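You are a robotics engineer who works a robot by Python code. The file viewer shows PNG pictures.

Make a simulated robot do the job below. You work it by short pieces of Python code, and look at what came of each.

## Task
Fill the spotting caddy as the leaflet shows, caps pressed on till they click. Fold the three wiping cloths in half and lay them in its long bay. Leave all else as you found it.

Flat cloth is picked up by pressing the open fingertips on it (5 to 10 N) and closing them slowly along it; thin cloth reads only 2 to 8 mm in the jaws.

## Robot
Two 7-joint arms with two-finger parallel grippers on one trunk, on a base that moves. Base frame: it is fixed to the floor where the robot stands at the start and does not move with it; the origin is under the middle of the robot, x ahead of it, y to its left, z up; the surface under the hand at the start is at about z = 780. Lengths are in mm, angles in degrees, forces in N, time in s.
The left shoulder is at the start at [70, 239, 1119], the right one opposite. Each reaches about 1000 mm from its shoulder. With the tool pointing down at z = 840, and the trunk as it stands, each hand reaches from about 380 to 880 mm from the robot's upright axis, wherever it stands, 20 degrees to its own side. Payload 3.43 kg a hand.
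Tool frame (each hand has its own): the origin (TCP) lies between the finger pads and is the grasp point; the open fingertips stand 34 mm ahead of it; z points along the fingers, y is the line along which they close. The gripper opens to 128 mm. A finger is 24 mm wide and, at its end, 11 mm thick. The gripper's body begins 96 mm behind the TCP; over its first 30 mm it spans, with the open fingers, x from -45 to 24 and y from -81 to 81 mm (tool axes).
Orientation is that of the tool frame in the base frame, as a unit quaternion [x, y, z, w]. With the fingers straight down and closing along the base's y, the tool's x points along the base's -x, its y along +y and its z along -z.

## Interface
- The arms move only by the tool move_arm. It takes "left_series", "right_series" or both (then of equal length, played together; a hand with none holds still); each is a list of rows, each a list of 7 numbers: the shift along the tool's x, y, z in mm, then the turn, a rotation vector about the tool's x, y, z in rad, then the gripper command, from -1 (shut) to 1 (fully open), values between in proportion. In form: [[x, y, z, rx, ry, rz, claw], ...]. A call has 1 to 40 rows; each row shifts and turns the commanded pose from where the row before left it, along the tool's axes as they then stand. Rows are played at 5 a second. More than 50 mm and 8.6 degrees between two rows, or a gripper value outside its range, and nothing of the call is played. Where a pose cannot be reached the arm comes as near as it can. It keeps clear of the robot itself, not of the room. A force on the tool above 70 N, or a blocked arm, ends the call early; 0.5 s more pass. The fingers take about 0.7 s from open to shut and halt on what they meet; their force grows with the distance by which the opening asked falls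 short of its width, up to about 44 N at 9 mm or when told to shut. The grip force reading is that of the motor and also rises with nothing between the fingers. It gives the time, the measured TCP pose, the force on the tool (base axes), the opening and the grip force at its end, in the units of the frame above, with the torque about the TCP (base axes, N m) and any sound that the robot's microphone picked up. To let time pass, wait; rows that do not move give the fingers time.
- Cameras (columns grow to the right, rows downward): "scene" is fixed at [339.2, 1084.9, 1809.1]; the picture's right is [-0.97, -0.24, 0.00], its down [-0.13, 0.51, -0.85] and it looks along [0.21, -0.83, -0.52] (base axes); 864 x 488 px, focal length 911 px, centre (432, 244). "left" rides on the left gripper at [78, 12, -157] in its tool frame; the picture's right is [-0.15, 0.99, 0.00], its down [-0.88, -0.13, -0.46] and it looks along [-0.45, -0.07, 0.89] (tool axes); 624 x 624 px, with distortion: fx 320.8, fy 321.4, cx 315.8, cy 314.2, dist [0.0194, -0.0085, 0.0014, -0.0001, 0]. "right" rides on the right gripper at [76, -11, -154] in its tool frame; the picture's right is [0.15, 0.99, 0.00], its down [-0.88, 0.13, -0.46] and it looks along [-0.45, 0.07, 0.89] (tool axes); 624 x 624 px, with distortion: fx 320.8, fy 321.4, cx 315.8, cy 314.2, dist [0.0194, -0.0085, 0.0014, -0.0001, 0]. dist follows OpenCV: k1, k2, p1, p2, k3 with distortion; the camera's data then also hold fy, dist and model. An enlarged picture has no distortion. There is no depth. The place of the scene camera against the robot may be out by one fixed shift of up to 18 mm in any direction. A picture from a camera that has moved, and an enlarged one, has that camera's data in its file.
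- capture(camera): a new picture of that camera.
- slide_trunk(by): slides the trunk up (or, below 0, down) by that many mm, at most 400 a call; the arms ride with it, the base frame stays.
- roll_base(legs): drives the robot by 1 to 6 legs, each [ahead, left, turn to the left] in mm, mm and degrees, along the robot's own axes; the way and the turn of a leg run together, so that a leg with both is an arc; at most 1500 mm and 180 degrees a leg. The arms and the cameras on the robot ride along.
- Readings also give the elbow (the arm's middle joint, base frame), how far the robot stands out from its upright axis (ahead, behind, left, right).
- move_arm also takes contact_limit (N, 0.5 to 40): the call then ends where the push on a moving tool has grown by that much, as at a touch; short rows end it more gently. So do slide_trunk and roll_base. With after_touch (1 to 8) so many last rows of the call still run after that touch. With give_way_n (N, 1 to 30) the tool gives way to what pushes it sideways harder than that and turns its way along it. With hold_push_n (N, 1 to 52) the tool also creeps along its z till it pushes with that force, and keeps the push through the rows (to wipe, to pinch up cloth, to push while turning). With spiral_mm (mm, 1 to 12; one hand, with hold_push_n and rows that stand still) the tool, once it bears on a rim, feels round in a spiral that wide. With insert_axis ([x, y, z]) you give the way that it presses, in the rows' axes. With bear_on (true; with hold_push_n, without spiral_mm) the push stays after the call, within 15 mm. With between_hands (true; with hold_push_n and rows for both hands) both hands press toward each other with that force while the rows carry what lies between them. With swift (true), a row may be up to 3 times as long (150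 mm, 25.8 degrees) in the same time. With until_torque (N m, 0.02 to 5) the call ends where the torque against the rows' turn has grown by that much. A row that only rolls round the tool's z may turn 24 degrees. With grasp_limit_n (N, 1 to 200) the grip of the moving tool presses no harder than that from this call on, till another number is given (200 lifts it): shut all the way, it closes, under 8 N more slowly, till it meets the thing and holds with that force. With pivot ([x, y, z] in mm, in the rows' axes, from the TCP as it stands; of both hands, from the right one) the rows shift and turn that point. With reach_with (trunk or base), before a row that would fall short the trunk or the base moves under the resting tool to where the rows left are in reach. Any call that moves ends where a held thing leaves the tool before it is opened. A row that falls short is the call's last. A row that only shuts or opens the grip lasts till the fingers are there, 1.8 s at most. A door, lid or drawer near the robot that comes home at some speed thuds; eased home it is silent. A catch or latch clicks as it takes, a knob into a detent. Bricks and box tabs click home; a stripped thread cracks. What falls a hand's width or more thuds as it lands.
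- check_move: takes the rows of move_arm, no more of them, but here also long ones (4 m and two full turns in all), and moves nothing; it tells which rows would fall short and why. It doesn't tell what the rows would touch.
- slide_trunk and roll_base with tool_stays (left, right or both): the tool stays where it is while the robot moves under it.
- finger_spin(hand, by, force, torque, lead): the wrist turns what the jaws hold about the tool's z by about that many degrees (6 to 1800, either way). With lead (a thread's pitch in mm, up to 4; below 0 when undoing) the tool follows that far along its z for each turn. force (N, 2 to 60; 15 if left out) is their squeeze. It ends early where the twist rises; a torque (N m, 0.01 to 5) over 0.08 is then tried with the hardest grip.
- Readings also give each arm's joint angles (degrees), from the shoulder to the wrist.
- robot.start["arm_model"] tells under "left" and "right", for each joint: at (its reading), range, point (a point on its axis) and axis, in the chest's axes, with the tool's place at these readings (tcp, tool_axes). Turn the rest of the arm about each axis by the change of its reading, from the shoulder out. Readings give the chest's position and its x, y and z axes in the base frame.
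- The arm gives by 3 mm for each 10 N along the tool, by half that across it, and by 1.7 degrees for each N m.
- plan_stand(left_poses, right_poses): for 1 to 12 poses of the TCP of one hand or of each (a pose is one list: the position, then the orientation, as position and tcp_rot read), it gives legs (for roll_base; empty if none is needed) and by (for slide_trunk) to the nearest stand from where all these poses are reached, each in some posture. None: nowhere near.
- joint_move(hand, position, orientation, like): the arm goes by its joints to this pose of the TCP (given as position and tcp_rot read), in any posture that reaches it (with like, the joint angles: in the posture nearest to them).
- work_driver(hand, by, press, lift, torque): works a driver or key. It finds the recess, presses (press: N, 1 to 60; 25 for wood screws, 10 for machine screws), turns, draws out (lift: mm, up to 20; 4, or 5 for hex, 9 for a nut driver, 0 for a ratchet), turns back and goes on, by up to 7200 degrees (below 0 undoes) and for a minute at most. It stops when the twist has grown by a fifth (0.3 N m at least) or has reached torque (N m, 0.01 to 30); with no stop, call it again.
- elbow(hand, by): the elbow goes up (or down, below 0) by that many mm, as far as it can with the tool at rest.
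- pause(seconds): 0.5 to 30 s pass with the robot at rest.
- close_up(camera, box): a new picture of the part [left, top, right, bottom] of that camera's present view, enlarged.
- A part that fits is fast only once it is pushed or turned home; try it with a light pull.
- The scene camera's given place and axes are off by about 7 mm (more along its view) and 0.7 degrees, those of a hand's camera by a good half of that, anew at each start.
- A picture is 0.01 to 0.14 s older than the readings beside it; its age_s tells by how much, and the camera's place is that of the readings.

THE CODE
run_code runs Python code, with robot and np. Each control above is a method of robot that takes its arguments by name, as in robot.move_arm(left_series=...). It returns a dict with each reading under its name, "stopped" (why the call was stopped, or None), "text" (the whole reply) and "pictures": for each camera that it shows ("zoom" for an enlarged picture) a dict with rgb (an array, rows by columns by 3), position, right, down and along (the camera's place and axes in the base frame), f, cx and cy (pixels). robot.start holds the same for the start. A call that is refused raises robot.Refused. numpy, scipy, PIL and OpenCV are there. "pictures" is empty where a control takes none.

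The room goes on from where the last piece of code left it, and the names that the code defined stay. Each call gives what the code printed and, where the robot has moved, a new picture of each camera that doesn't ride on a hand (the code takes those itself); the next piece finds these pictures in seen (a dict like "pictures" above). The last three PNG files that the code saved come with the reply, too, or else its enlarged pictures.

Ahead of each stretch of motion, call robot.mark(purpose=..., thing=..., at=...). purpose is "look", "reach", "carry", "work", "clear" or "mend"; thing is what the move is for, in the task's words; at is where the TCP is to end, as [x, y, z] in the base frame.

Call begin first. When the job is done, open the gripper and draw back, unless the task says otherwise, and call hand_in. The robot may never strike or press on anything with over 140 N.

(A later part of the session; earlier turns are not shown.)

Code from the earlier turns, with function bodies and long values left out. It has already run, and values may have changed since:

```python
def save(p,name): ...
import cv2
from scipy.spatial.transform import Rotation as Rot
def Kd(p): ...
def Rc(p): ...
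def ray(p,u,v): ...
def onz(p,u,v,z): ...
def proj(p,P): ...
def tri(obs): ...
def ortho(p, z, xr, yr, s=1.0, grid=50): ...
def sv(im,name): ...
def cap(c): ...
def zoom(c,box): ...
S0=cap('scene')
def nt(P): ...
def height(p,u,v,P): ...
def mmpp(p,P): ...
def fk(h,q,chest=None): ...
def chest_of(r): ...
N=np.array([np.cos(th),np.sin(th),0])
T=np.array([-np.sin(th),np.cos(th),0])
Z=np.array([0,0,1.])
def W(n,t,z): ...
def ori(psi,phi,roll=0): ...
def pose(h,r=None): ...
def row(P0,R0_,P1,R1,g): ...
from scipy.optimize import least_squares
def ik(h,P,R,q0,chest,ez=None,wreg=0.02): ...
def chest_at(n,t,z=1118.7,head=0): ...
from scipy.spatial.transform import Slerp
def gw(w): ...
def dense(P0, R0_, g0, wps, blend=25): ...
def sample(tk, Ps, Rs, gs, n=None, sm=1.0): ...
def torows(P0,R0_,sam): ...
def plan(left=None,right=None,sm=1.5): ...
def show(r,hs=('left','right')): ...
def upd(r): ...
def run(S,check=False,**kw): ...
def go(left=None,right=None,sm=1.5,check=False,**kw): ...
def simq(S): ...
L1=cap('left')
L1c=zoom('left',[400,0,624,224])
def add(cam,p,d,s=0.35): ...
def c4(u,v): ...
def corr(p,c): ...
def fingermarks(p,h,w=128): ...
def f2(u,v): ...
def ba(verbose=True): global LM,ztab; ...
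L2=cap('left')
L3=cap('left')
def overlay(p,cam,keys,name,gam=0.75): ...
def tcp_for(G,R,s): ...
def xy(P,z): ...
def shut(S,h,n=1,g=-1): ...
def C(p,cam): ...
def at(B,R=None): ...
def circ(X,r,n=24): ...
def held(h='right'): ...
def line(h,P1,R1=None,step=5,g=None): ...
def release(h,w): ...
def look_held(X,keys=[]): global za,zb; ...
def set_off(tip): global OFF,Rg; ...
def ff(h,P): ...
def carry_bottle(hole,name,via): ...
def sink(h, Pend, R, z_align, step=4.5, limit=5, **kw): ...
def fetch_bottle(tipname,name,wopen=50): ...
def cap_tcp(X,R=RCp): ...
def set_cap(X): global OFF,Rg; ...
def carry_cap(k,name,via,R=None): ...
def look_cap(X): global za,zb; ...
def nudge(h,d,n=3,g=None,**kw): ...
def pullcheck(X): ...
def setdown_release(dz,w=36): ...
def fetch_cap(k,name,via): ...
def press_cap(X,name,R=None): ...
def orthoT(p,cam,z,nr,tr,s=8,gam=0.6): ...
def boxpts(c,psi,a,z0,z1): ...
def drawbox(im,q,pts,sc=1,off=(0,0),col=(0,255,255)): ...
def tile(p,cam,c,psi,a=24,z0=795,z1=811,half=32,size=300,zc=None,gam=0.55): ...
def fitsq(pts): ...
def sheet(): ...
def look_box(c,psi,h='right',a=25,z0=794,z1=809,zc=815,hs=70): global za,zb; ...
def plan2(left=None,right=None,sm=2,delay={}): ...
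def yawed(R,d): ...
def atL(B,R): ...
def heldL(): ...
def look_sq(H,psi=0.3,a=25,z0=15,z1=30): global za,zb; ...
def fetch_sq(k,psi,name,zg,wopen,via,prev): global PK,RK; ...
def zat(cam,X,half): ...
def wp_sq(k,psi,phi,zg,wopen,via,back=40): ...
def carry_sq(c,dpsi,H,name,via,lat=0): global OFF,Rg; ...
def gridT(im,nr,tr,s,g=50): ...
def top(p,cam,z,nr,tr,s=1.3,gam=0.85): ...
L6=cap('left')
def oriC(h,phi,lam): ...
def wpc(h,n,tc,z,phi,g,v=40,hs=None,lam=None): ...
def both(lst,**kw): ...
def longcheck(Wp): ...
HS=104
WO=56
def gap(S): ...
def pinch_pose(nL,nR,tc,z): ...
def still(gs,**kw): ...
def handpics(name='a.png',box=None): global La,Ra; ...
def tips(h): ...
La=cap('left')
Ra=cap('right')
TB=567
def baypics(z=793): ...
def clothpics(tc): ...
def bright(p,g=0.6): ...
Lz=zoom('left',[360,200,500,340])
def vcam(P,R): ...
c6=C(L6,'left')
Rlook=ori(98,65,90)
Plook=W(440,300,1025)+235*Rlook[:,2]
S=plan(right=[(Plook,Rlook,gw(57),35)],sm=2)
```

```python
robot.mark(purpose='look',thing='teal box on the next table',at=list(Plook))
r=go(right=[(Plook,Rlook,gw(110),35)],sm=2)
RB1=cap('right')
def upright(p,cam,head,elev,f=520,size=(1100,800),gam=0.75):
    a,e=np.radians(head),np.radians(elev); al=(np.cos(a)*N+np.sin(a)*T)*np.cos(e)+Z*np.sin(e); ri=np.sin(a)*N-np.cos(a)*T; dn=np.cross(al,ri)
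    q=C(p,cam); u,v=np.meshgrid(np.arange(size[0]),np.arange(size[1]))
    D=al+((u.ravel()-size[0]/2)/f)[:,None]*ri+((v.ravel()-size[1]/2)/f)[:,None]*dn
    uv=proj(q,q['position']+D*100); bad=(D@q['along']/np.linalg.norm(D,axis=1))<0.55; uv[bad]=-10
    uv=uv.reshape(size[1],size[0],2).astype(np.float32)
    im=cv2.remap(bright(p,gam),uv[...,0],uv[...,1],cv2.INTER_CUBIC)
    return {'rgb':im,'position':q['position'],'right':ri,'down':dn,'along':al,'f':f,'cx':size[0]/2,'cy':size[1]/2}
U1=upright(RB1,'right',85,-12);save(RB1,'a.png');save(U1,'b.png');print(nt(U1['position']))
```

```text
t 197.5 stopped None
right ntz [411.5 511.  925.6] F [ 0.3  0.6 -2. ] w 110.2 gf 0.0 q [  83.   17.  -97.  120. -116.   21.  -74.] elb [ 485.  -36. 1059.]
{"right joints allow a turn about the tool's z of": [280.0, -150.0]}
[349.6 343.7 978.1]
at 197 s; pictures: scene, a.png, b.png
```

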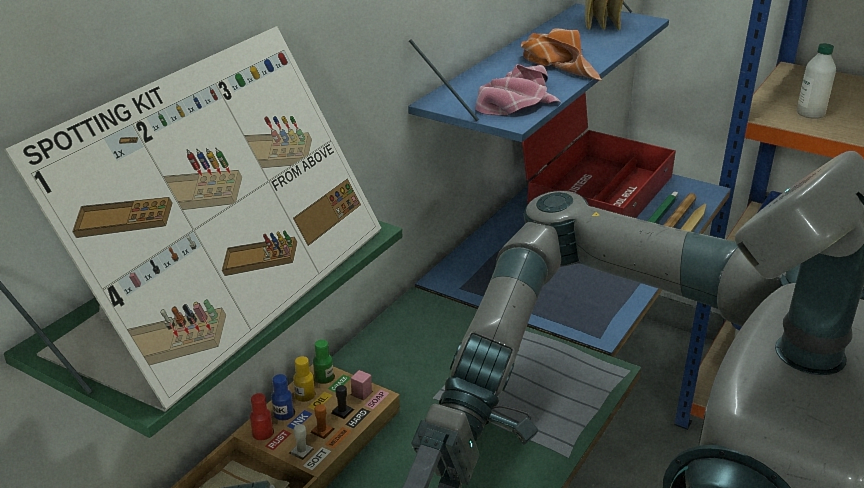

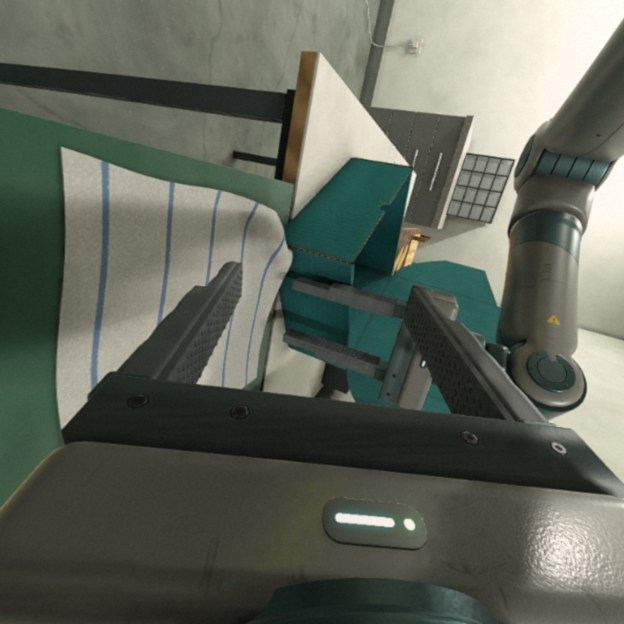

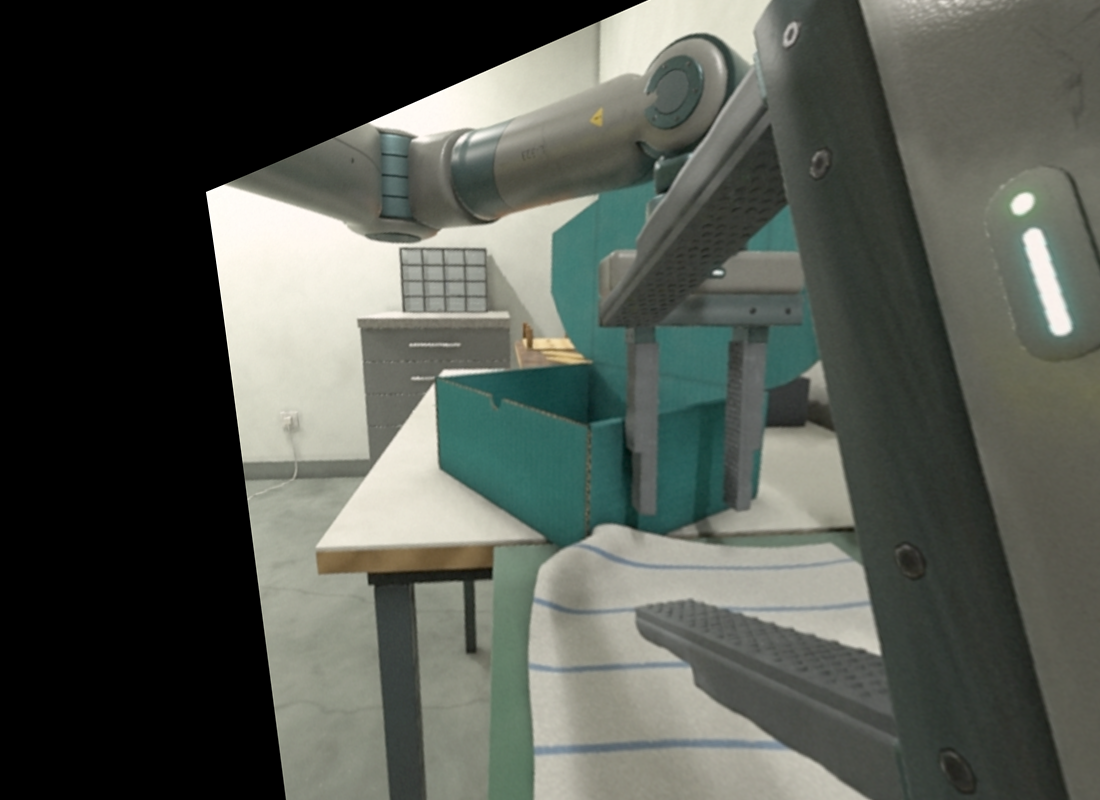

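```python
RB2=zoom('right',[270,140,530,440])
U2=upright(RB2,'right',78,-6,f=1150,size=(1100,900));save(U2,'a.png')
def wallview(p,cam,n,tr,zr,s=1.3,gam=1.0):
    zs=np.arange(zr[1],zr[0],-1/s); ts=np.arange(tr[1],tr[0],-1/s)
    A,B_=np.meshgrid(zs,ts,indexing='ij'); Pw=A.ravel()[:,None]*Z+B_.ravel()[:,None]*T+n*N
    q=C(p,cam);uv=proj(q,Pw);D=Pw-q['position'];uv[(D@q['along']/np.linalg.norm(D,axis=1))<0.55]=-10
    uv=uv.reshape(A.shape+(2,)).astype(np.float32)
    im=cv2.remap(np.asarray(p['rgb']).astype(np.uint8),uv[...,0],uv[...,1],cv2.INTER_CUBIC).astype(float)
    g=im.mean(2);m=np.median(g[g>60]);im=np.clip((im-m)*3.5+140,0,255).astype(np.uint8)
    return gridT(np.ascontiguousarray(im),zr,tr,s)
sv(np.vstack([wallview(p,'left',835,(100,1150),(760,1180),1.0) for p in (L1,L2,L3)]),'b.png')
sv(np.vstack([wallview(p,c_,835,(100,1150),(760,1180),1.0) for p,c_ in ((L6,'left'),(S0,'scene'),(cap('scene'),'scene'))]),'c.png')
```

```text
at 197 s; pictures: a.png, b.png, c.png
```

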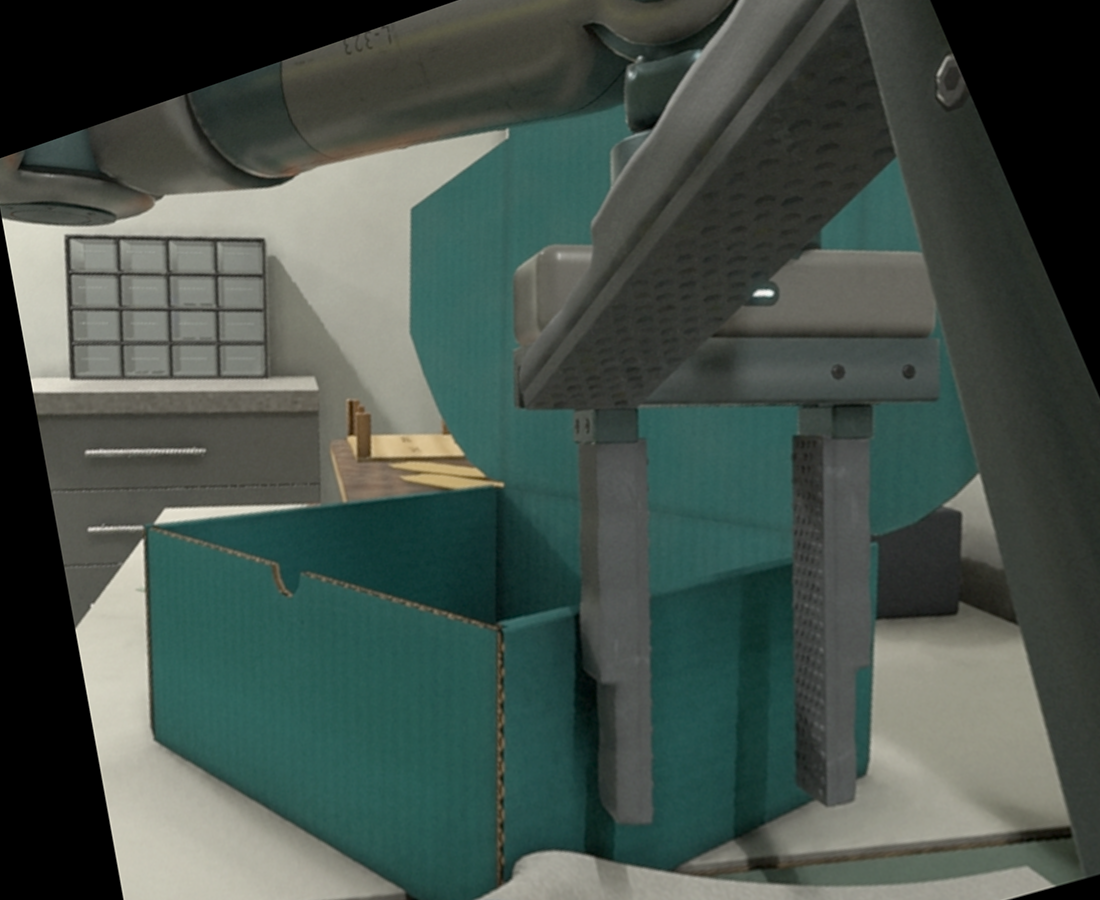

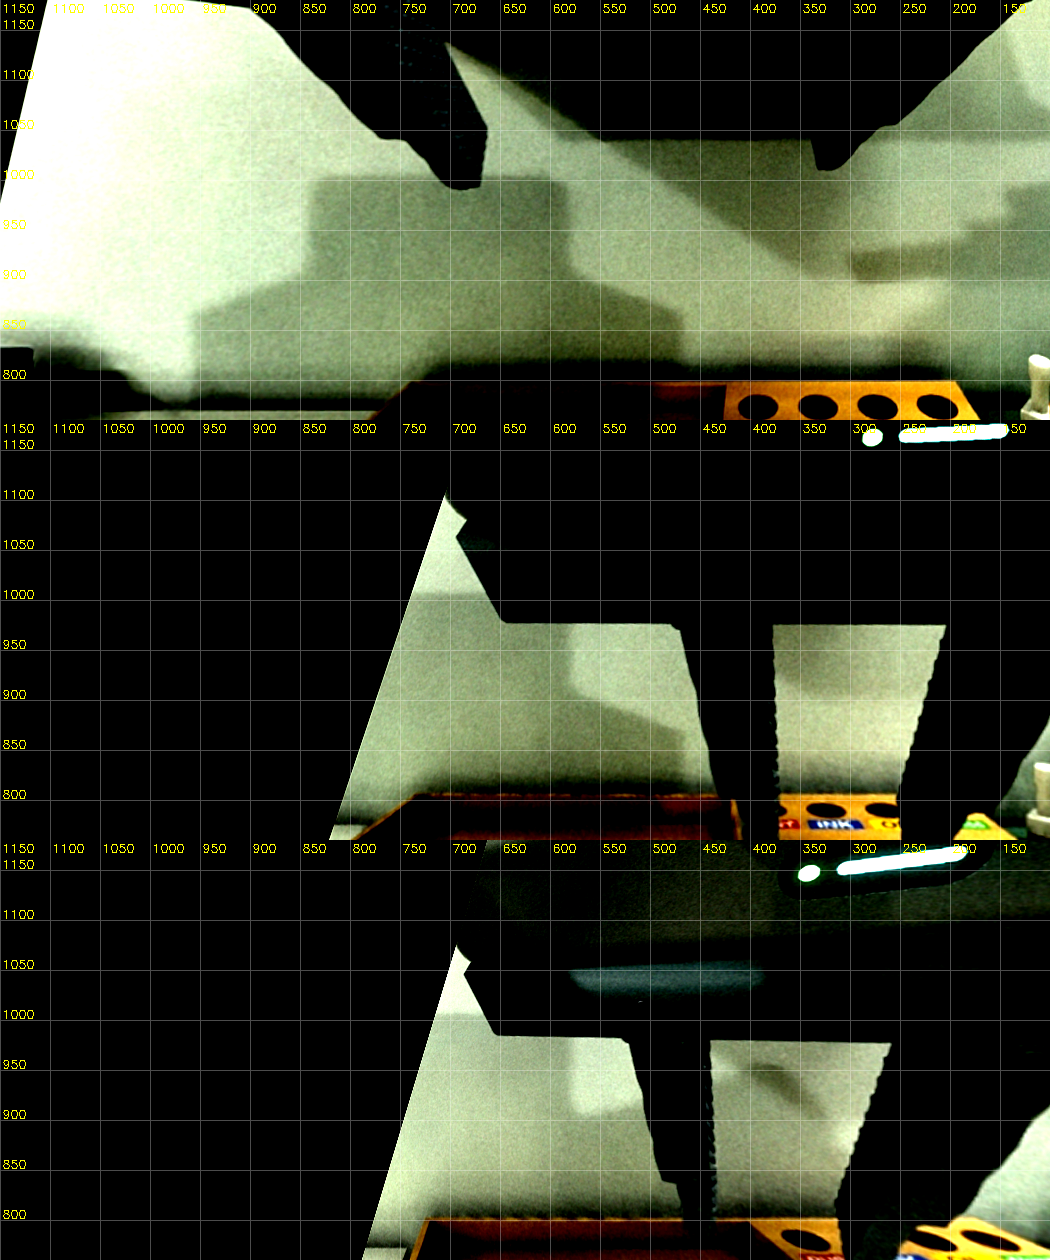

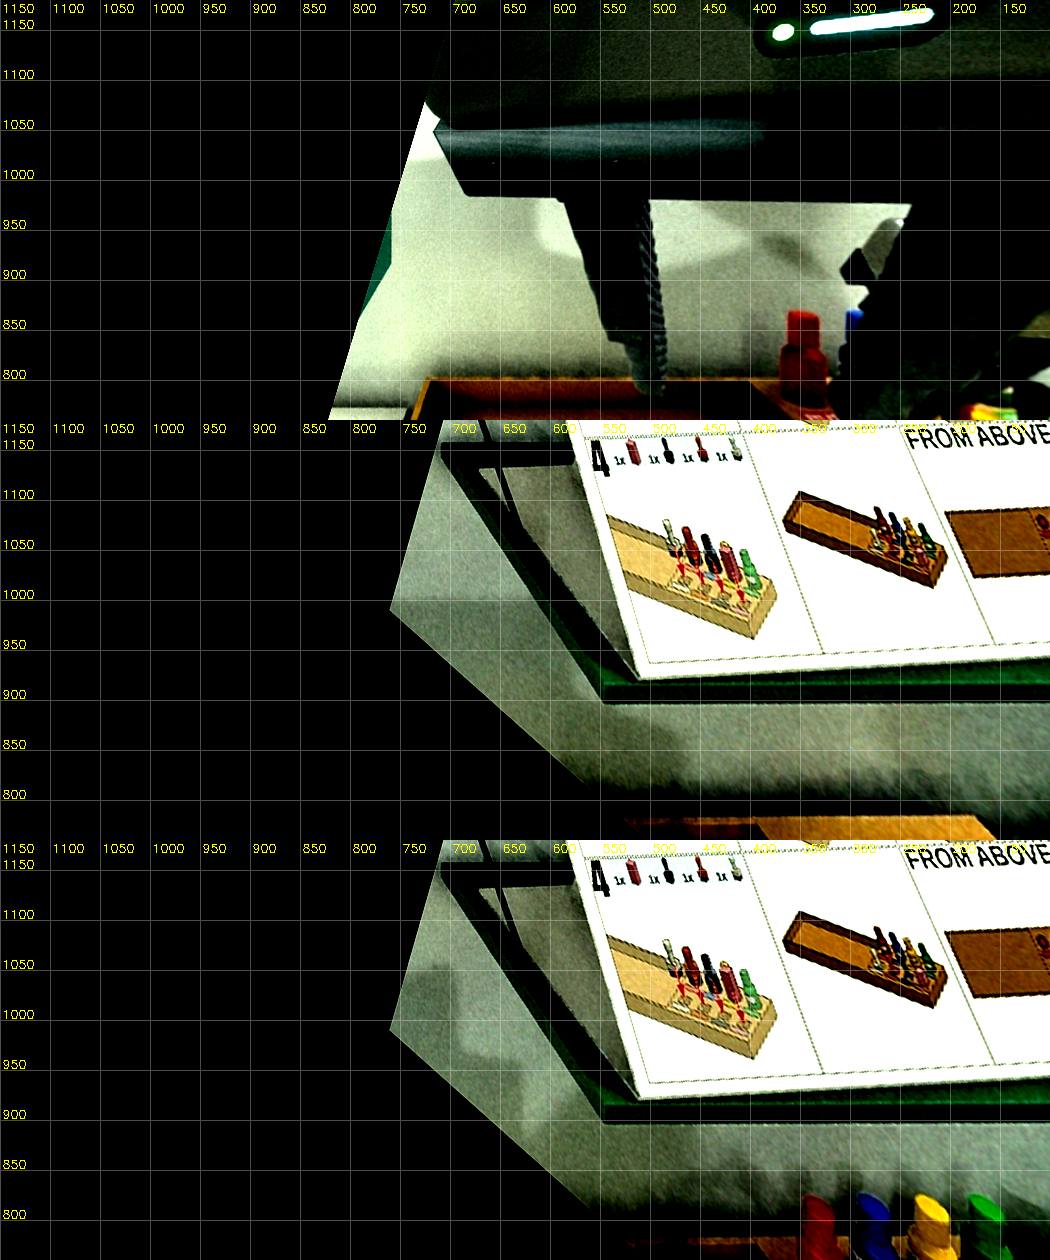

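```python
FLb=onz(U2,155,740,780);BRb=onz(U2,868,775,780);FRb=onz(C(Lz,'left'),235,318,780)
print('FL',nt(FLb),height(U2,148,526,FLb),'BR',nt(BRb),height(U2,876,543,BRb),'FR',nt(FRb))
FRt,e=tri([(U2,501,628),(C(Lz,'left'),458,541)]);print('FRt',nt(FRt),e)
for z in (875,880,885): print(z,[nt(onz(U2,u,v,z)) for u,v in [(148,526),(501,628),(498,487),(876,543)]])
print('left table',[nt(onz(U1,u,v,780)) for u,v in [(317,547),(438,372),(850,527)]])
print('wall',[nt(onz(C(L1c,'left'),u,v,780)) for u,v in [(200,392),(500,393)]])
hh=lambda u,v,P:height(U2,u,v,P)
```

```text
FL [274.5 911.5 780. ] 885.0296567658781 BR [591.6 799.1 780. ] 885.1372489743262 FR [404.2 692.5 780. ]
FRt [407.8 690.  885.3] [0.3, 0.3]
875 [array([266.9, 972.7, 875. ]), array([414.1, 728.9, 875. ]), array([ 471.8, 1082.9,  875. ]), array([618.5, 848.5, 875. ])]
880 [array([270.9, 942.2, 880. ]), array([411. , 710.3, 880. ]), array([ 465.9, 1047.1,  880. ]), array([605.4, 824. , 880. ])]
885 [array([274.9, 911.7, 885. ]), array([407.8, 691.6, 885. ]), array([ 460. , 1011.2,  885. ]), array([592.4, 799.5, 885. ])]
left table [array([199.8, 734.2, 780. ]), array([ 185.8, 1625.3,  780. ]), array([640.2, 731. , 780. ])]
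wall [array([821.7, 822.1, 780. ]), array([ 820.7, 1068.1,  780. ])]
at 197 s; pictures: none, as the robot has not moved
```

```python
def boxframe(c,psi):
    f=np.cos(np.radians(psi))*N+np.sin(np.radians(psi))*T; return xy(c,780),f,np.cross(Z,f)
BW,BD,BH=256,212,105
def lidpt(c,psi,beta,a,h):
    o,f,l=boxframe(c,psi); b=np.radians(beta)
    return o+f*BD/2+Z*BH+l*a+h*(Z*np.cos(b)+f*np.sin(b))
cA=W(433,853,780);psA=30.6
def res(x):
    beta,h1,d,ha,hb=x; e=[]
    for (a,h),uv in [((128,h1),(507,139)),((128+d,ha),(412,209)),((128+d,hb),(410,330))]:
        e+=list(proj(U2,lidpt(cA,psA,beta,a,h))[0]-uv)
    e+=list(3*(proj(c6,lidpt(cA,psA,beta,-128-d,hb))[0]-(606,305)))
    return e
s=least_squares(res,[2,212,94,170,90]);print(s.x,np.round(s.fun,1))
beta,h1,dfl,ha,hb=s.x
print([nt(lidpt(cA,psA,beta,a,h)) for a,h in [(-128-dfl,hb),(-128-dfl,ha),(-128,h1),(-128,h1+92)]])
im=U2['rgb'].copy()
out=[(128,0),(128+dfl,hb),(128+dfl,ha),(128,h1),(118,h1+92),(-118,h1+92),(-128,h1),(-128-dfl,ha),(-128-dfl,hb),(-128,0),(128,0)]
cv2.polylines(im,[proj(U2,[lidpt(cA,psA,beta,a,h) for a,h in out]).astype(np.int32)],False,(255,255,0),1)
sv(im,'a.png')
w1=wallview(L1,'left',832,(420,1020),(780,1100),2.0);sv(w1,'b.png')
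```

```text
[  3.7 204.4 100.8 171.6  71.3] [ 3.4  0.2 -4.5 -0.2 -8.5 32.7  4.1  9. ]
[array([644.7, 712.4, 956.2]), array([ 650.2,  715.6, 1056.2]), array([ 600.7,  803.5, 1089. ]), array([ 605.8,  806.5, 1180.8])]
at 197 s; pictures: a.png, b.png
```

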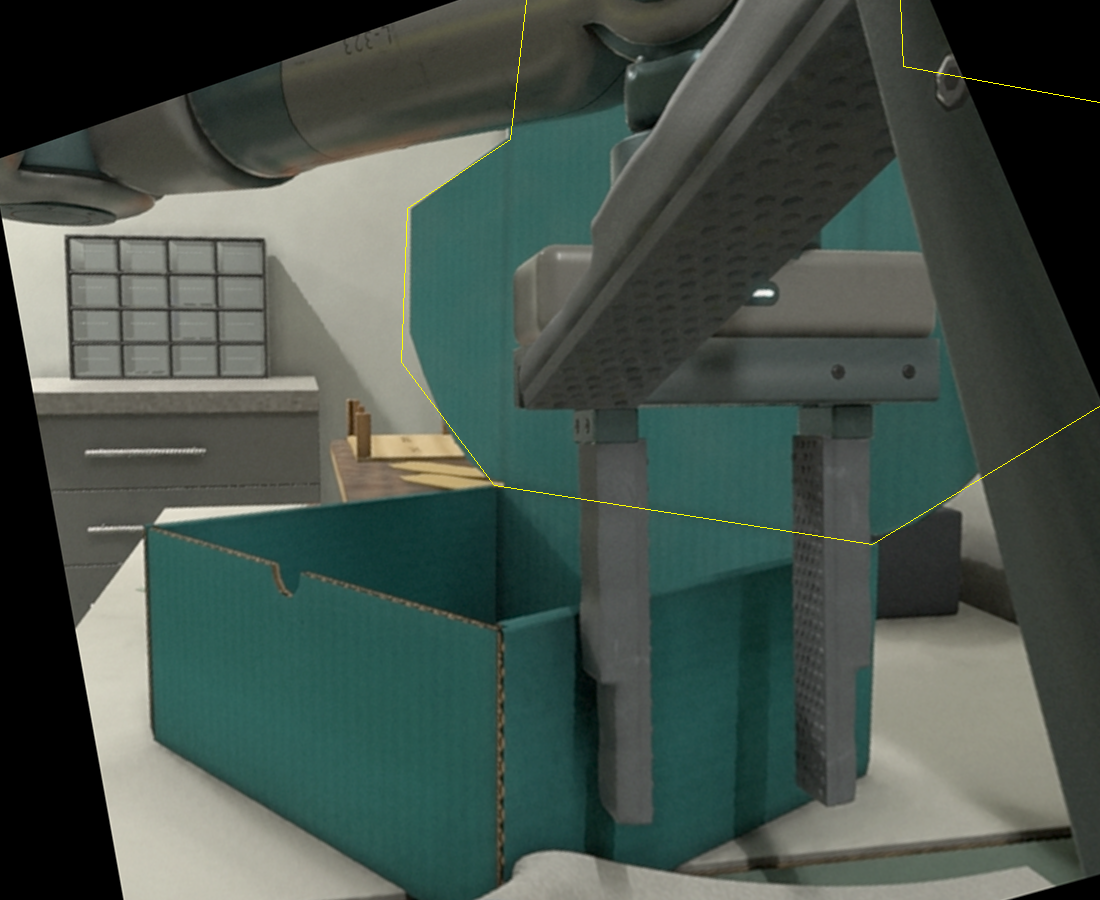

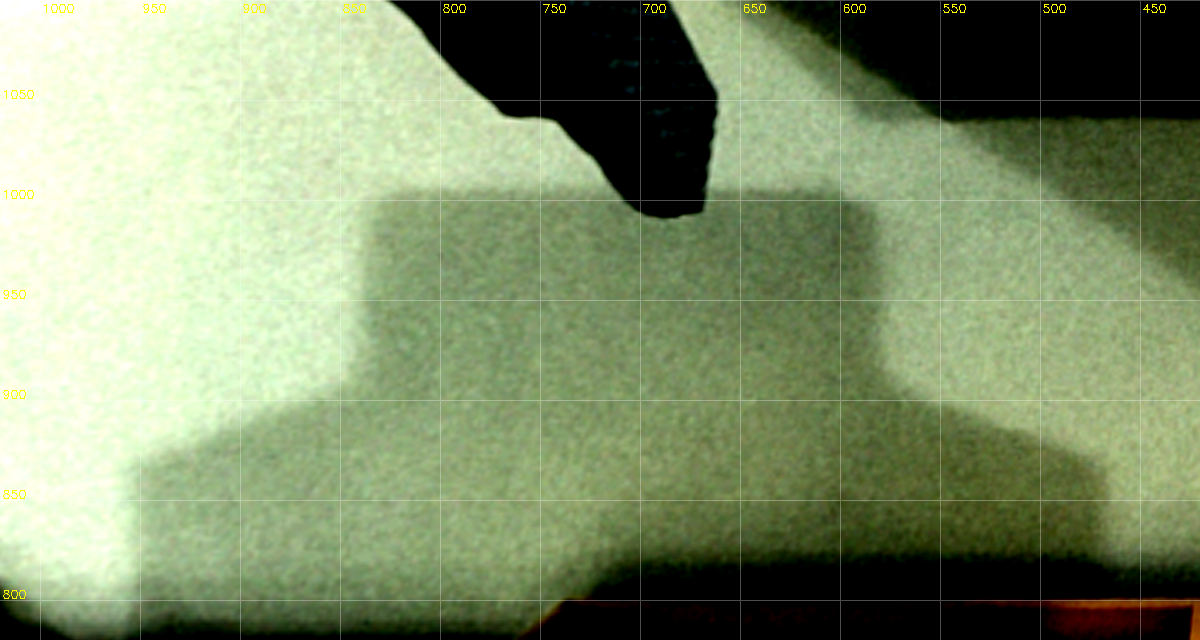

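```python
P,R=pose('left')
robot.mark(purpose='mend',thing='teal box on the next table',at=list(P+58*T))
r=run(line('left',P+58*T,R,step=5),contact_limit=9)
RB3=zoom('right',[270,140,530,440]);U3=upright(RB3,'right',78,-6,f=1150,size=(1100,900));save(U3,'a.png')
Lb=cap('left');sv(bright(Lb,0.8),'b.png')
```

```text
t 200.4 stopped None
left ntz [483.3 745.9 858.6] F [ 0.5 -0.4  0.1] w 57.2 gf 0.1 q [ 74.  78. -75. 117. -90.  88. -51.] elb [ 196.  951. 1091.]
{"left joints allow a turn about the tool's z of": [120.0, -220.0]}
at 201 s; pictures: scene, a.png, b.png
```

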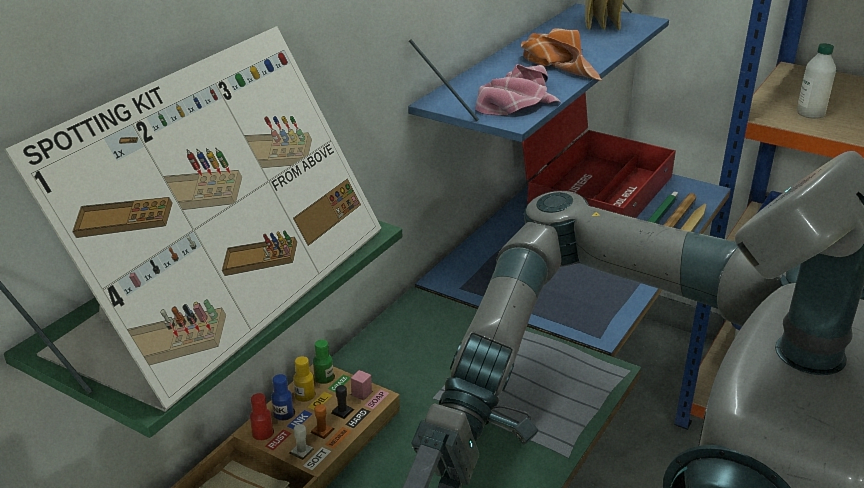

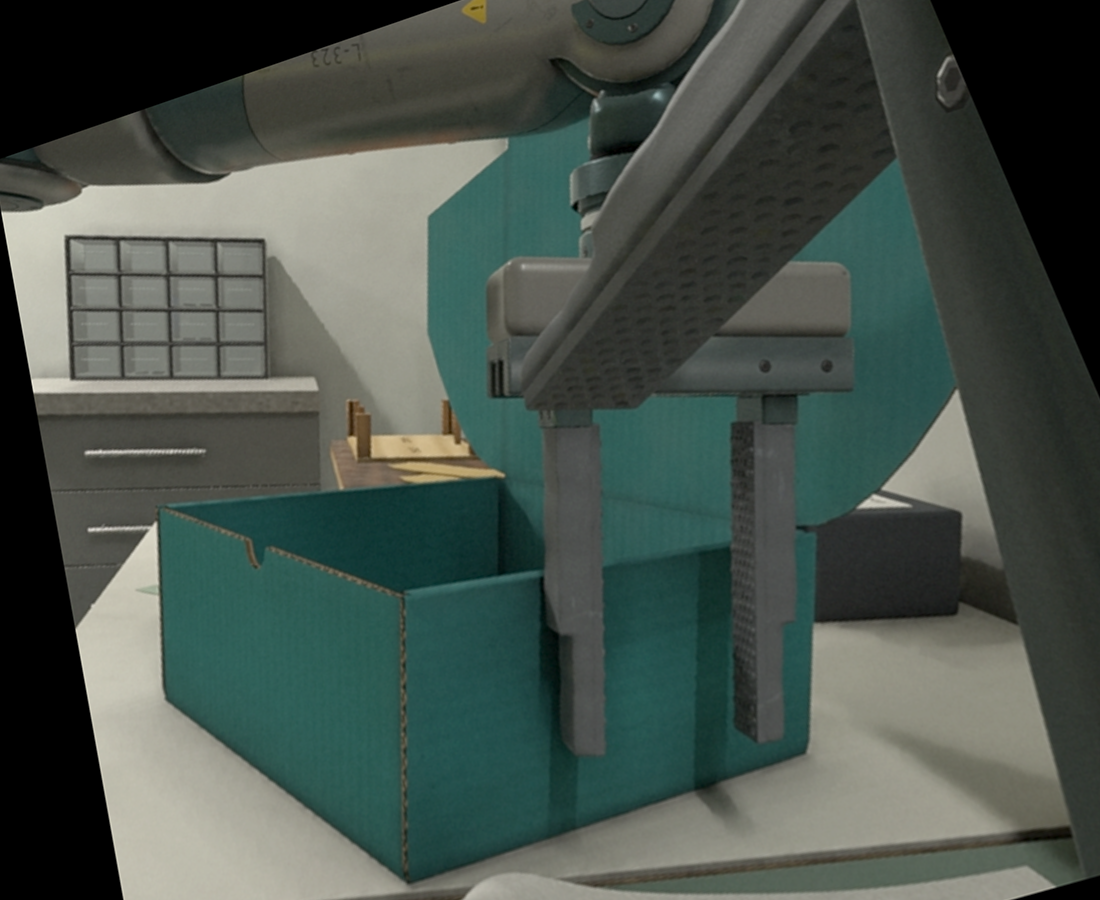

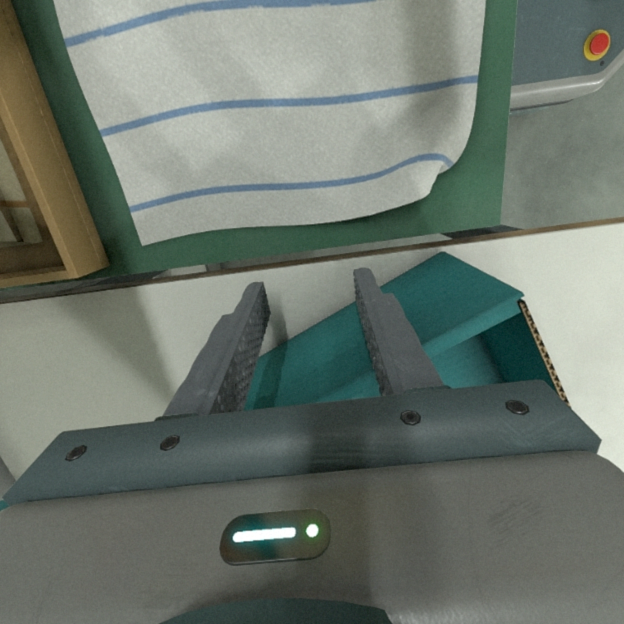

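```python
pts=[nt(onz(U3,u,v,780)) for u,v in [(166,699),(408,882),(807,752)]];print(pts)
pt=[nt(onz(U3,u,v,885)) for u,v in [(160,508),(404,594),(815,533),(499,477)]];print(pt)
print('green sheet',nt(onz(U3,137,590,781)),nt(onz(U3,157,596,781)),'dark box',nt(onz(U3,957,613,780)),nt(onz(U3,816,621,780)))
FL_,FR_,BR_=pts; psB=np.degrees(np.arctan2(BR_[1]-FR_[1],BR_[0]-FR_[0])); cB=W(*(FL_+BR_)/2);print(psB,nt(cB),[nt(lidpt(cB,psB,beta,a,h)) for a,h in [(-128-dfl,hb),(-128,h1)]])
Wp=pinch_pose(485,482,578,812)
Wp={h:[(*w[0][:3],35)] for h,w in Wp.items()}
robot.mark(purpose='reach',thing='white wiping cloth',at=list(Wp['right'][-1][0]))
P,R=pose('right')
Wp['right']=[(W(465,470,885),Slerp([0,1],Rot.from_matrix(np.array([R,Wp['right'][0][1]])))(0.7).as_matrix(),gw(WO),35)]+Wp['right']
P,R=pose('left')
Wp['left']=[(W(484,690,858),R,gw(WO),20)]+Wp['left']
S=plan2(**Wp);print(gap(S));c=run(S,check=True)
if 'every row' in c['text'] and gap(S).min()>20:
    run(S);clothpics(580)
```

```text
[array([272.5, 974.8, 780. ]), array([381.8, 741.1, 780. ]), array([576.7, 830.5, 780. ])]
[array([273.9, 967.2, 885. ]), array([382. , 743.8, 885. ]), array([576.5, 827.2, 885. ]), array([ 467.9, 1055.4,  885. ])]
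green sheet [ 221.1 1247.1  781. ] [ 238.4 1223.2  781. ] dark box [ 792.9 1056.9  780. ] [ 686.6 1056.8  780. ]
24.637384044718925 [424.6 902.6 780. ] [array([620.5, 740.8, 956.2]), array([ 586.3,  836. , 1089. ])]
[142. 137. 130. 121. 114. 113. 111. 110. 109. 109. 109. 109. 106.  85.  64.  45.  35.  31.]
18 rows: every row is in reach
t 204.5 stopped None
left ntz [485.1 685.  846.2] F [0.6 0.3 0.1] w 57.2 gf 0.1 q [ 74.  72. -77. 121. -92.  87. -42.] elb [ 236.  936. 1080.]
right ntz [481.5 471.5 846.4] F [0.4 0.3 0. ] w 57.1 gf 0.0 q [ 83.  -3. -88.  96. -97.  88.   8.] elb [ 494.  111. 1067.]
{"left joints allow a turn about the tool's z of": [130.0, -210.0], "right joints allow a turn about the tool's z of": [170.0, -180.0]}
at 204 s; pictures: scene, a.png, b.png
```

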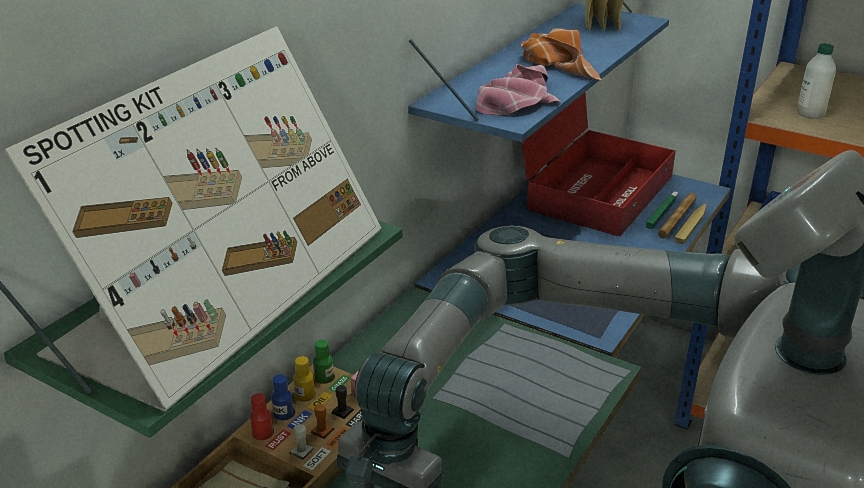

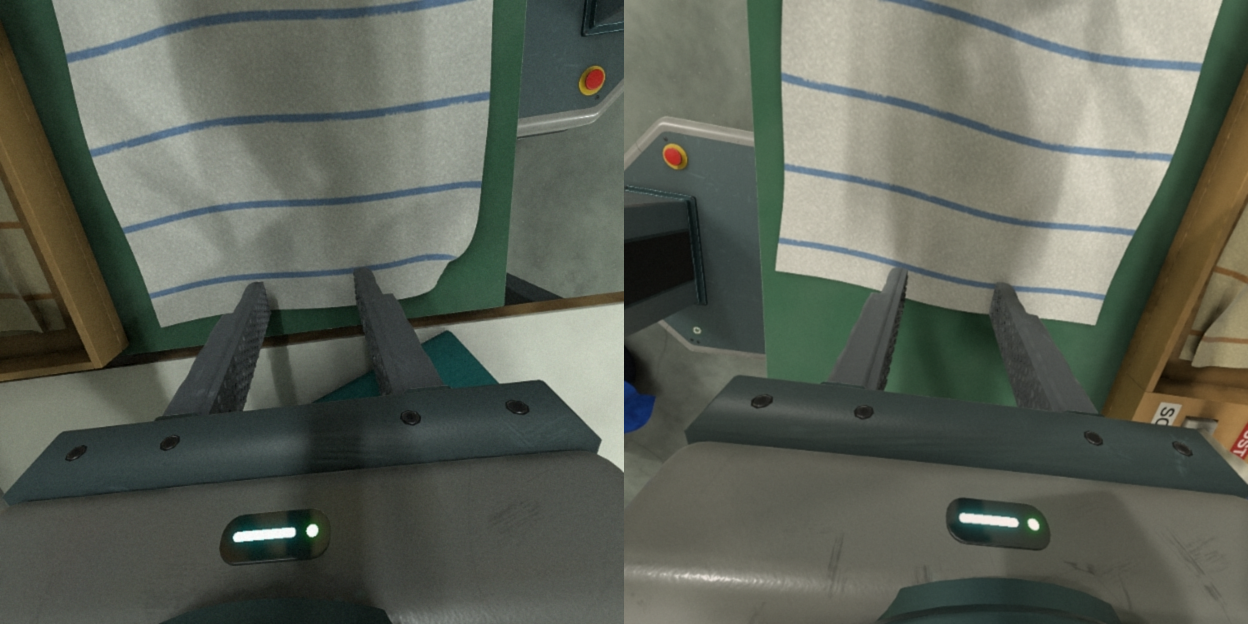

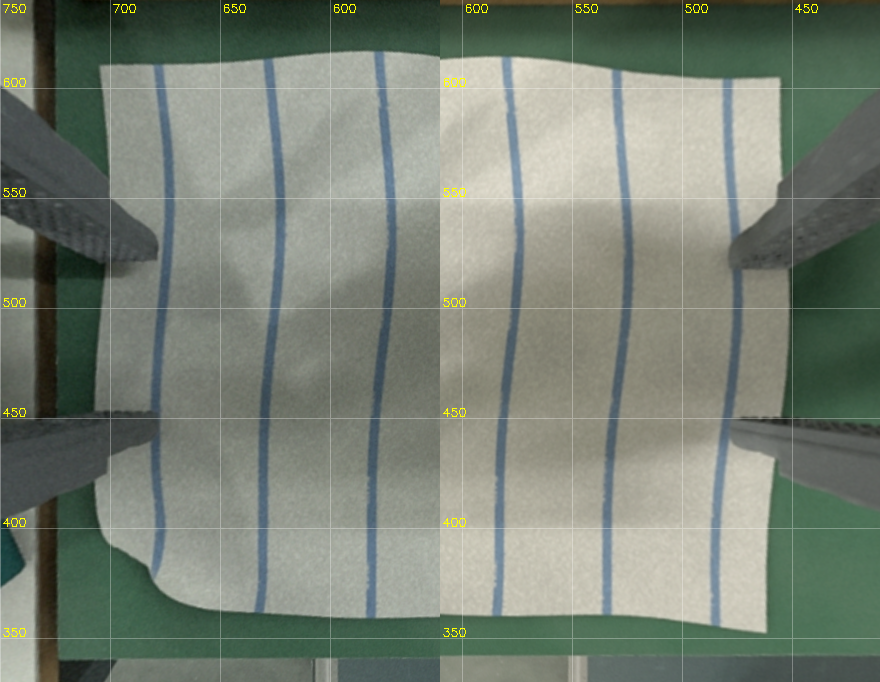

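```python
def pinch(nL,tL,nR,tR,name):
    go(left=[wpc('left',nL,tL-HS,785,0,gw(WO),18)],right=[wpc('right',nR,tR+HS,785,0,gw(WO),18)],sm=1.5)
    robot.mark(purpose='work',thing=name,at=list(pose('right')[0]-3*Z))
    r=still([gw(WO)]*4+[gw(w) for w in (47,38,28,18,8,0,0)],hold_push_n=8,grasp_limit_n=200)
    print(tips('left'),tips('right'))
pinch(485,676,481.5,474,'white wiping cloth')
clothpics(580)
```

```text
t 205.7 stopped None
left ntz [485.1 678.5 818.9] F [0.5 1.  0.3] w 57.2 gf 0.1 q [ 72.  71. -78. 121. -95.  84. -40.] elb [ 238.  934. 1070.]
right ntz [481.6 470.9 818.7] F [ 0.4 -0.1 -0.1] w 57.1 gf 0.2 q [  81.   -2.  -90.   96. -100.   87.    8.] elb [ 492.  111. 1051.]
{"left joints allow a turn about the tool's z of": [130.0, -210.0], "right joints allow a turn about the tool's z of": [170.0, -180.0]}
t 214.0 stopped None
left ntz [486.4 678.3 817.3] F [4.  0.2 8.3] w 2.2 gf 32.3 q [ 71.  71. -78. 121. -96.  84. -40.] elb [ 240.  933. 1069.]
right ntz [483.1 471.4 816.3] F [2.1 0.  8.4] w 4.5 gf 6.0 q [  81.   -3.  -90.   95. -100.   87.    8.] elb [ 491.  112. 1050.]
{'left_mean force': [2.88, -0.54, 7.79], 'right_mean force': [1.52, -0.49, 7.87], "left joints allow a turn about the tool's z of": [130.0, -210.0], "right joints allow a turn about the tool's z of": [170.0, -180.0]}
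[486.7 675.5 783.4] [483.3 474.3 782.4]
at 214 s; pictures: scene, a.png, b.png
```

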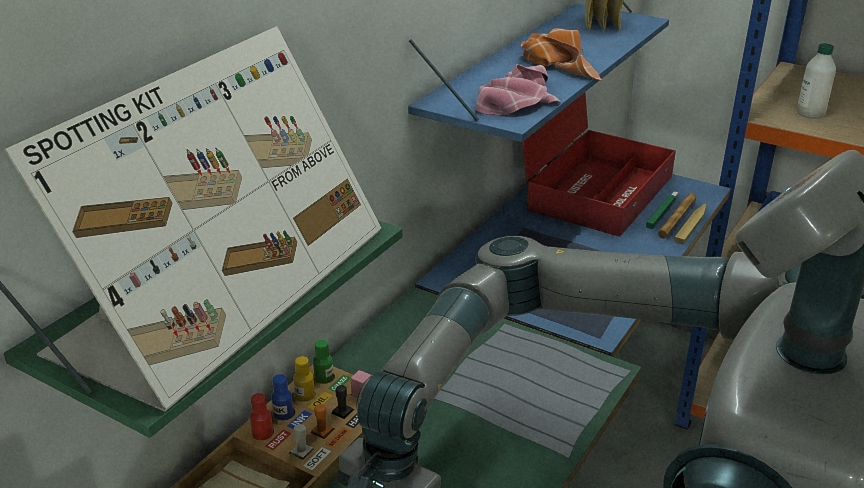

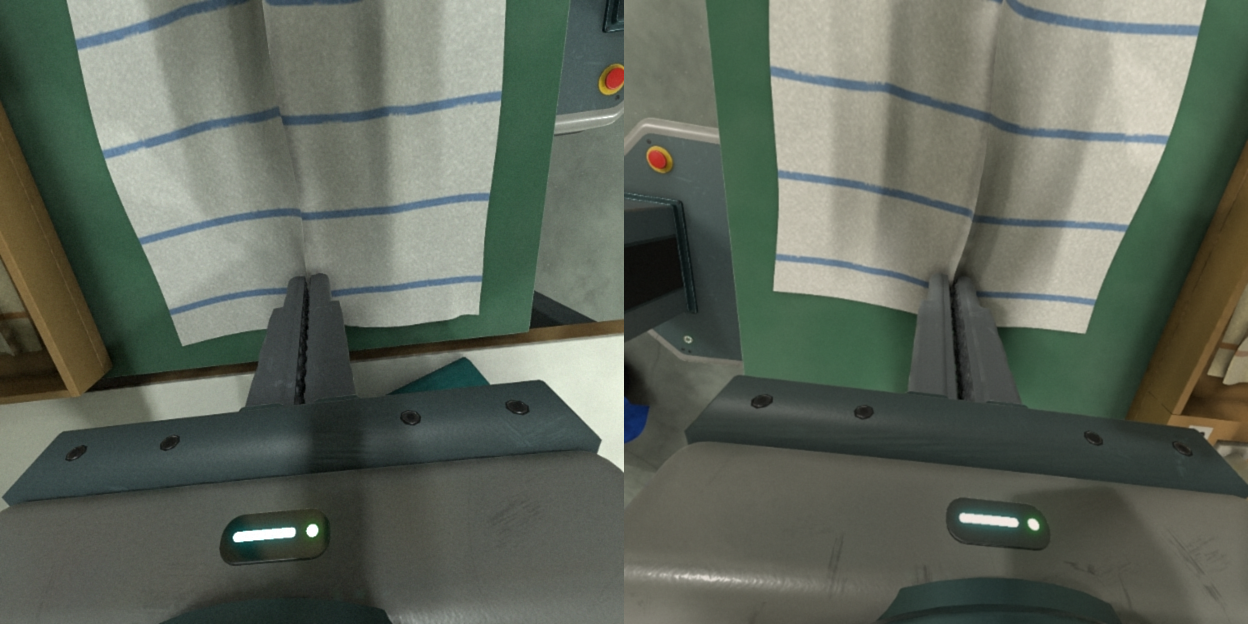

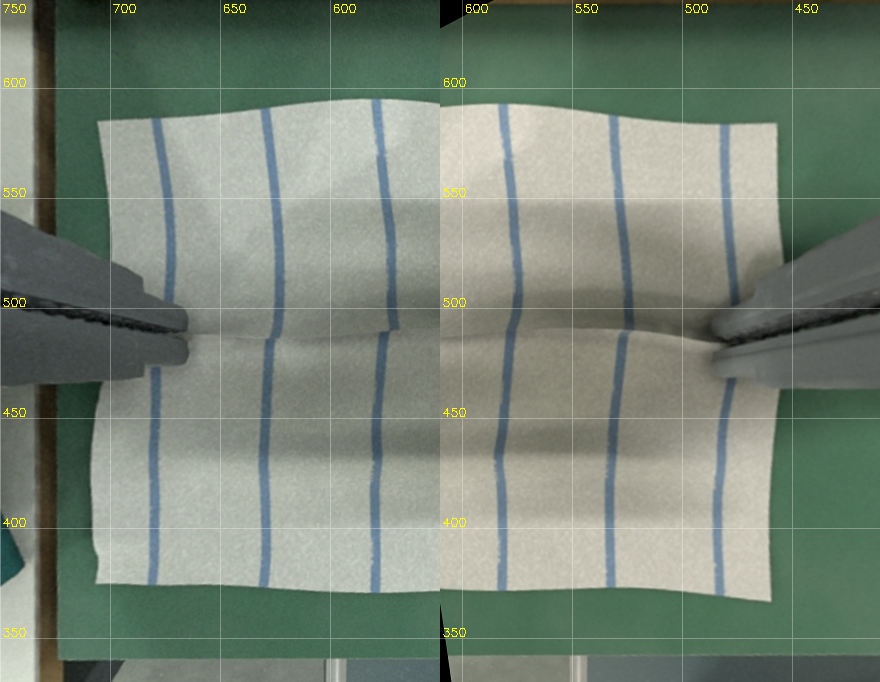

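```python
def both2(lst,sep,lamL=0,lamR=10):
    out={'left':[],'right':[]}
    for w in lst:
        n,tc,z,phi,g,v=w[:6]; k=w[6] if len(w)>6 else 1
        out['left'].append(wpc('left',n,tc,z,phi,g,v,hs=sep/2,lam=5+(lamL-5)*k)); out['right'].append(wpc('right',n,tc,z,phi,g,v,hs=sep/2,lam=5+(lamR-5)*k))
    return out
TW=563.5
Wp=both2([(486,575,855,6,-1,20,0.3),(505,570,920,22,-1,24,0.8),(570,TW,940,46,-1,30),(660,TW,940,52,-1,28)],200.5)
robot.mark(purpose='carry',thing='white wiping cloth',at=list(wpc('right',688,TB,812,40,-1)[0]))
S=plan(**Wp,sm=2);print(gap(S).min());c=run(S,check=True)
if 'every row' in c['text']:
    run(S);print(tips('left'),tips('right'));handpics('a.png')
    zz=zoom('scene',[165,400,329,488]);sv(bright(zz),'b.png')
```

```text
23.0
15 rows: every row is in reach
t 217.6 stopped None
left ntz [632.  663.2 956.2] F [ 2.2 -0.3  1.3] w 2.2 gf 32.4 q [  72.   71.  -71.  130. -139.   69.  -25.] elb [ 242.  933. 1076.]
right ntz [632.5 457.7 956.9] F [-1.3  2.6  1.2] w 2.2 gf 43.9 q [  96.    1.  -99.  106. -139.   85.   17.] elb [ 497.   85. 1160.]
{"left joints allow a turn about the tool's z of": [160.0, -260.0], "right joints allow a turn about the tool's z of": [190.0, -160.0]}
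[658.6 662.9 935.1] [658.8 463.7 936.2]
at 218 s; pictures: scene, a.png, b.png
```

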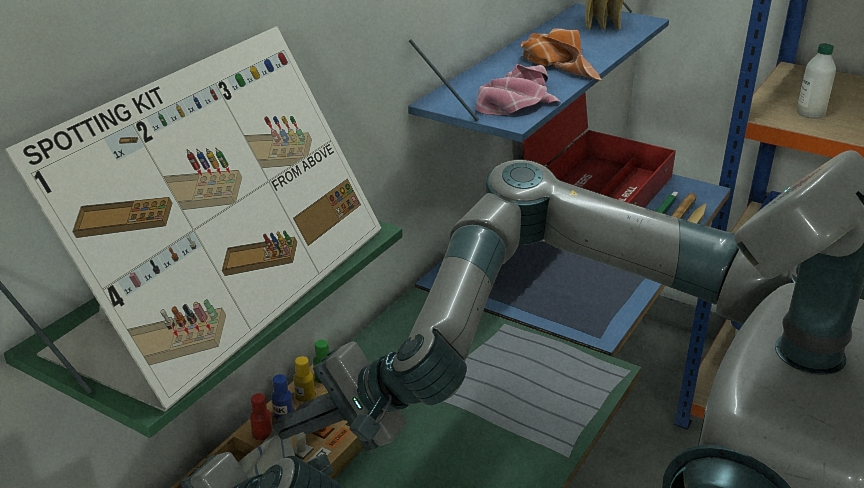

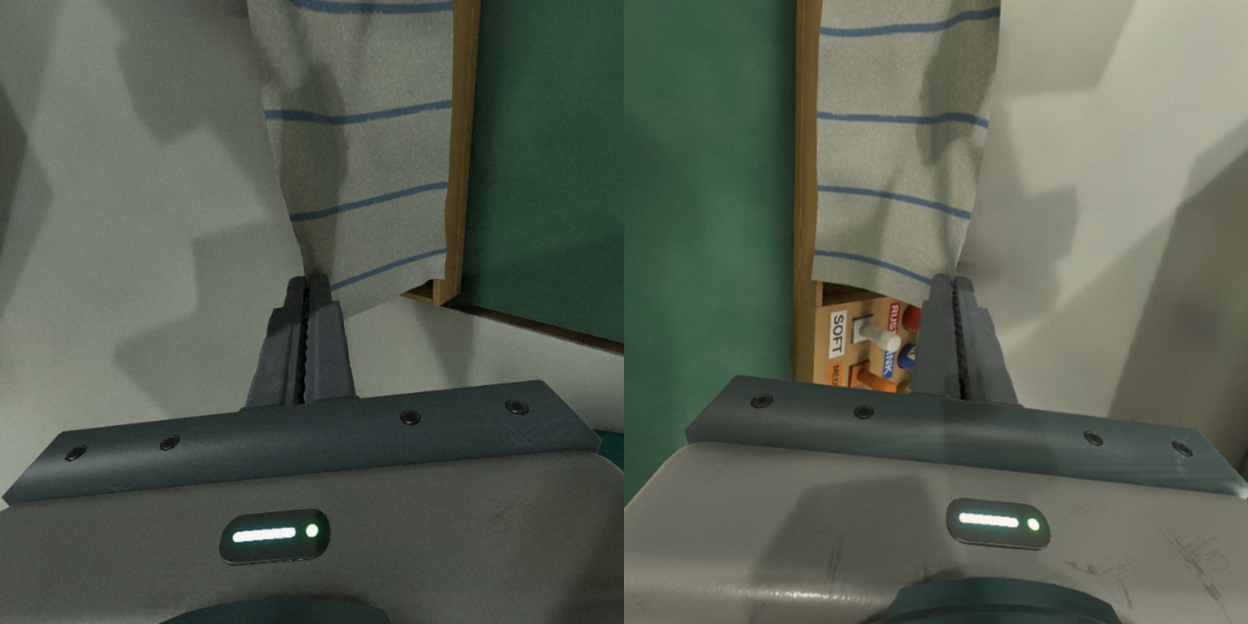

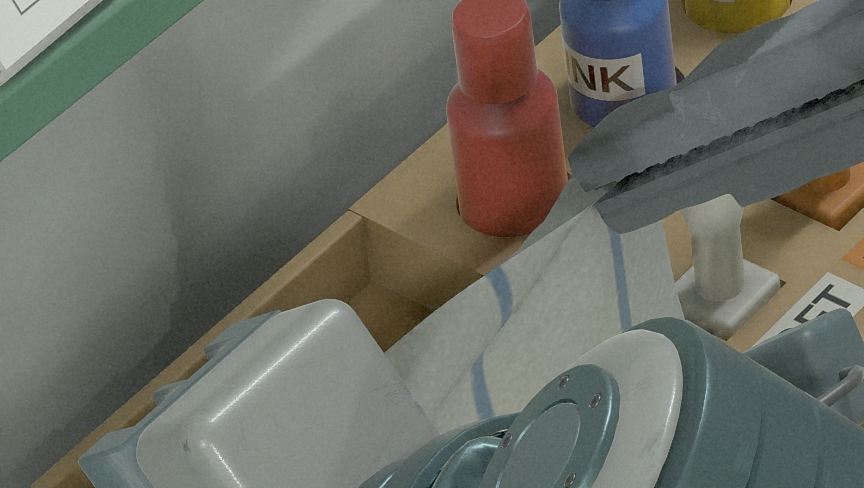

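```python
Lc,Rc_=C(La,'left'),C(Ra,'right')
for a,b in [((447,185),(196,30)),((451,104),(193,115)),((455,5),(194,188))]:
    X_,e=tri([(Lc,*a),(Rc_,*b)]);print(nt(X_),e)
for z in (820,830,840): print(z,nt(onz(Lc,444,279,z)),nt(onz(Rc_,188,280,z)),nt(onz(Lc,451,104,z)))
sv(np.hstack([bright(zoom('left',[230,150,480,400])),bright(zoom('right',[150,150,400,400]))]),'a.png')
```

```text
[631.3 614.9 822.6] [0.4, 0.4]
[632.1 565.9 820.9] [0.4, 0.4]
[630.6 517.9 825.5] [0.5, 0.5]
820 [632.4 687.5 820. ] [632.2 447.1 820. ] [633.2 565.7 820. ]
830 [626.4 682.9 830. ] [625.7 449.8 830. ] [627.1 566.5 830. ]
840 [620.3 678.4 840. ] [619.2 452.6 840. ] [621.  567.2 840. ]
at 218 s; pictures: a.png
```

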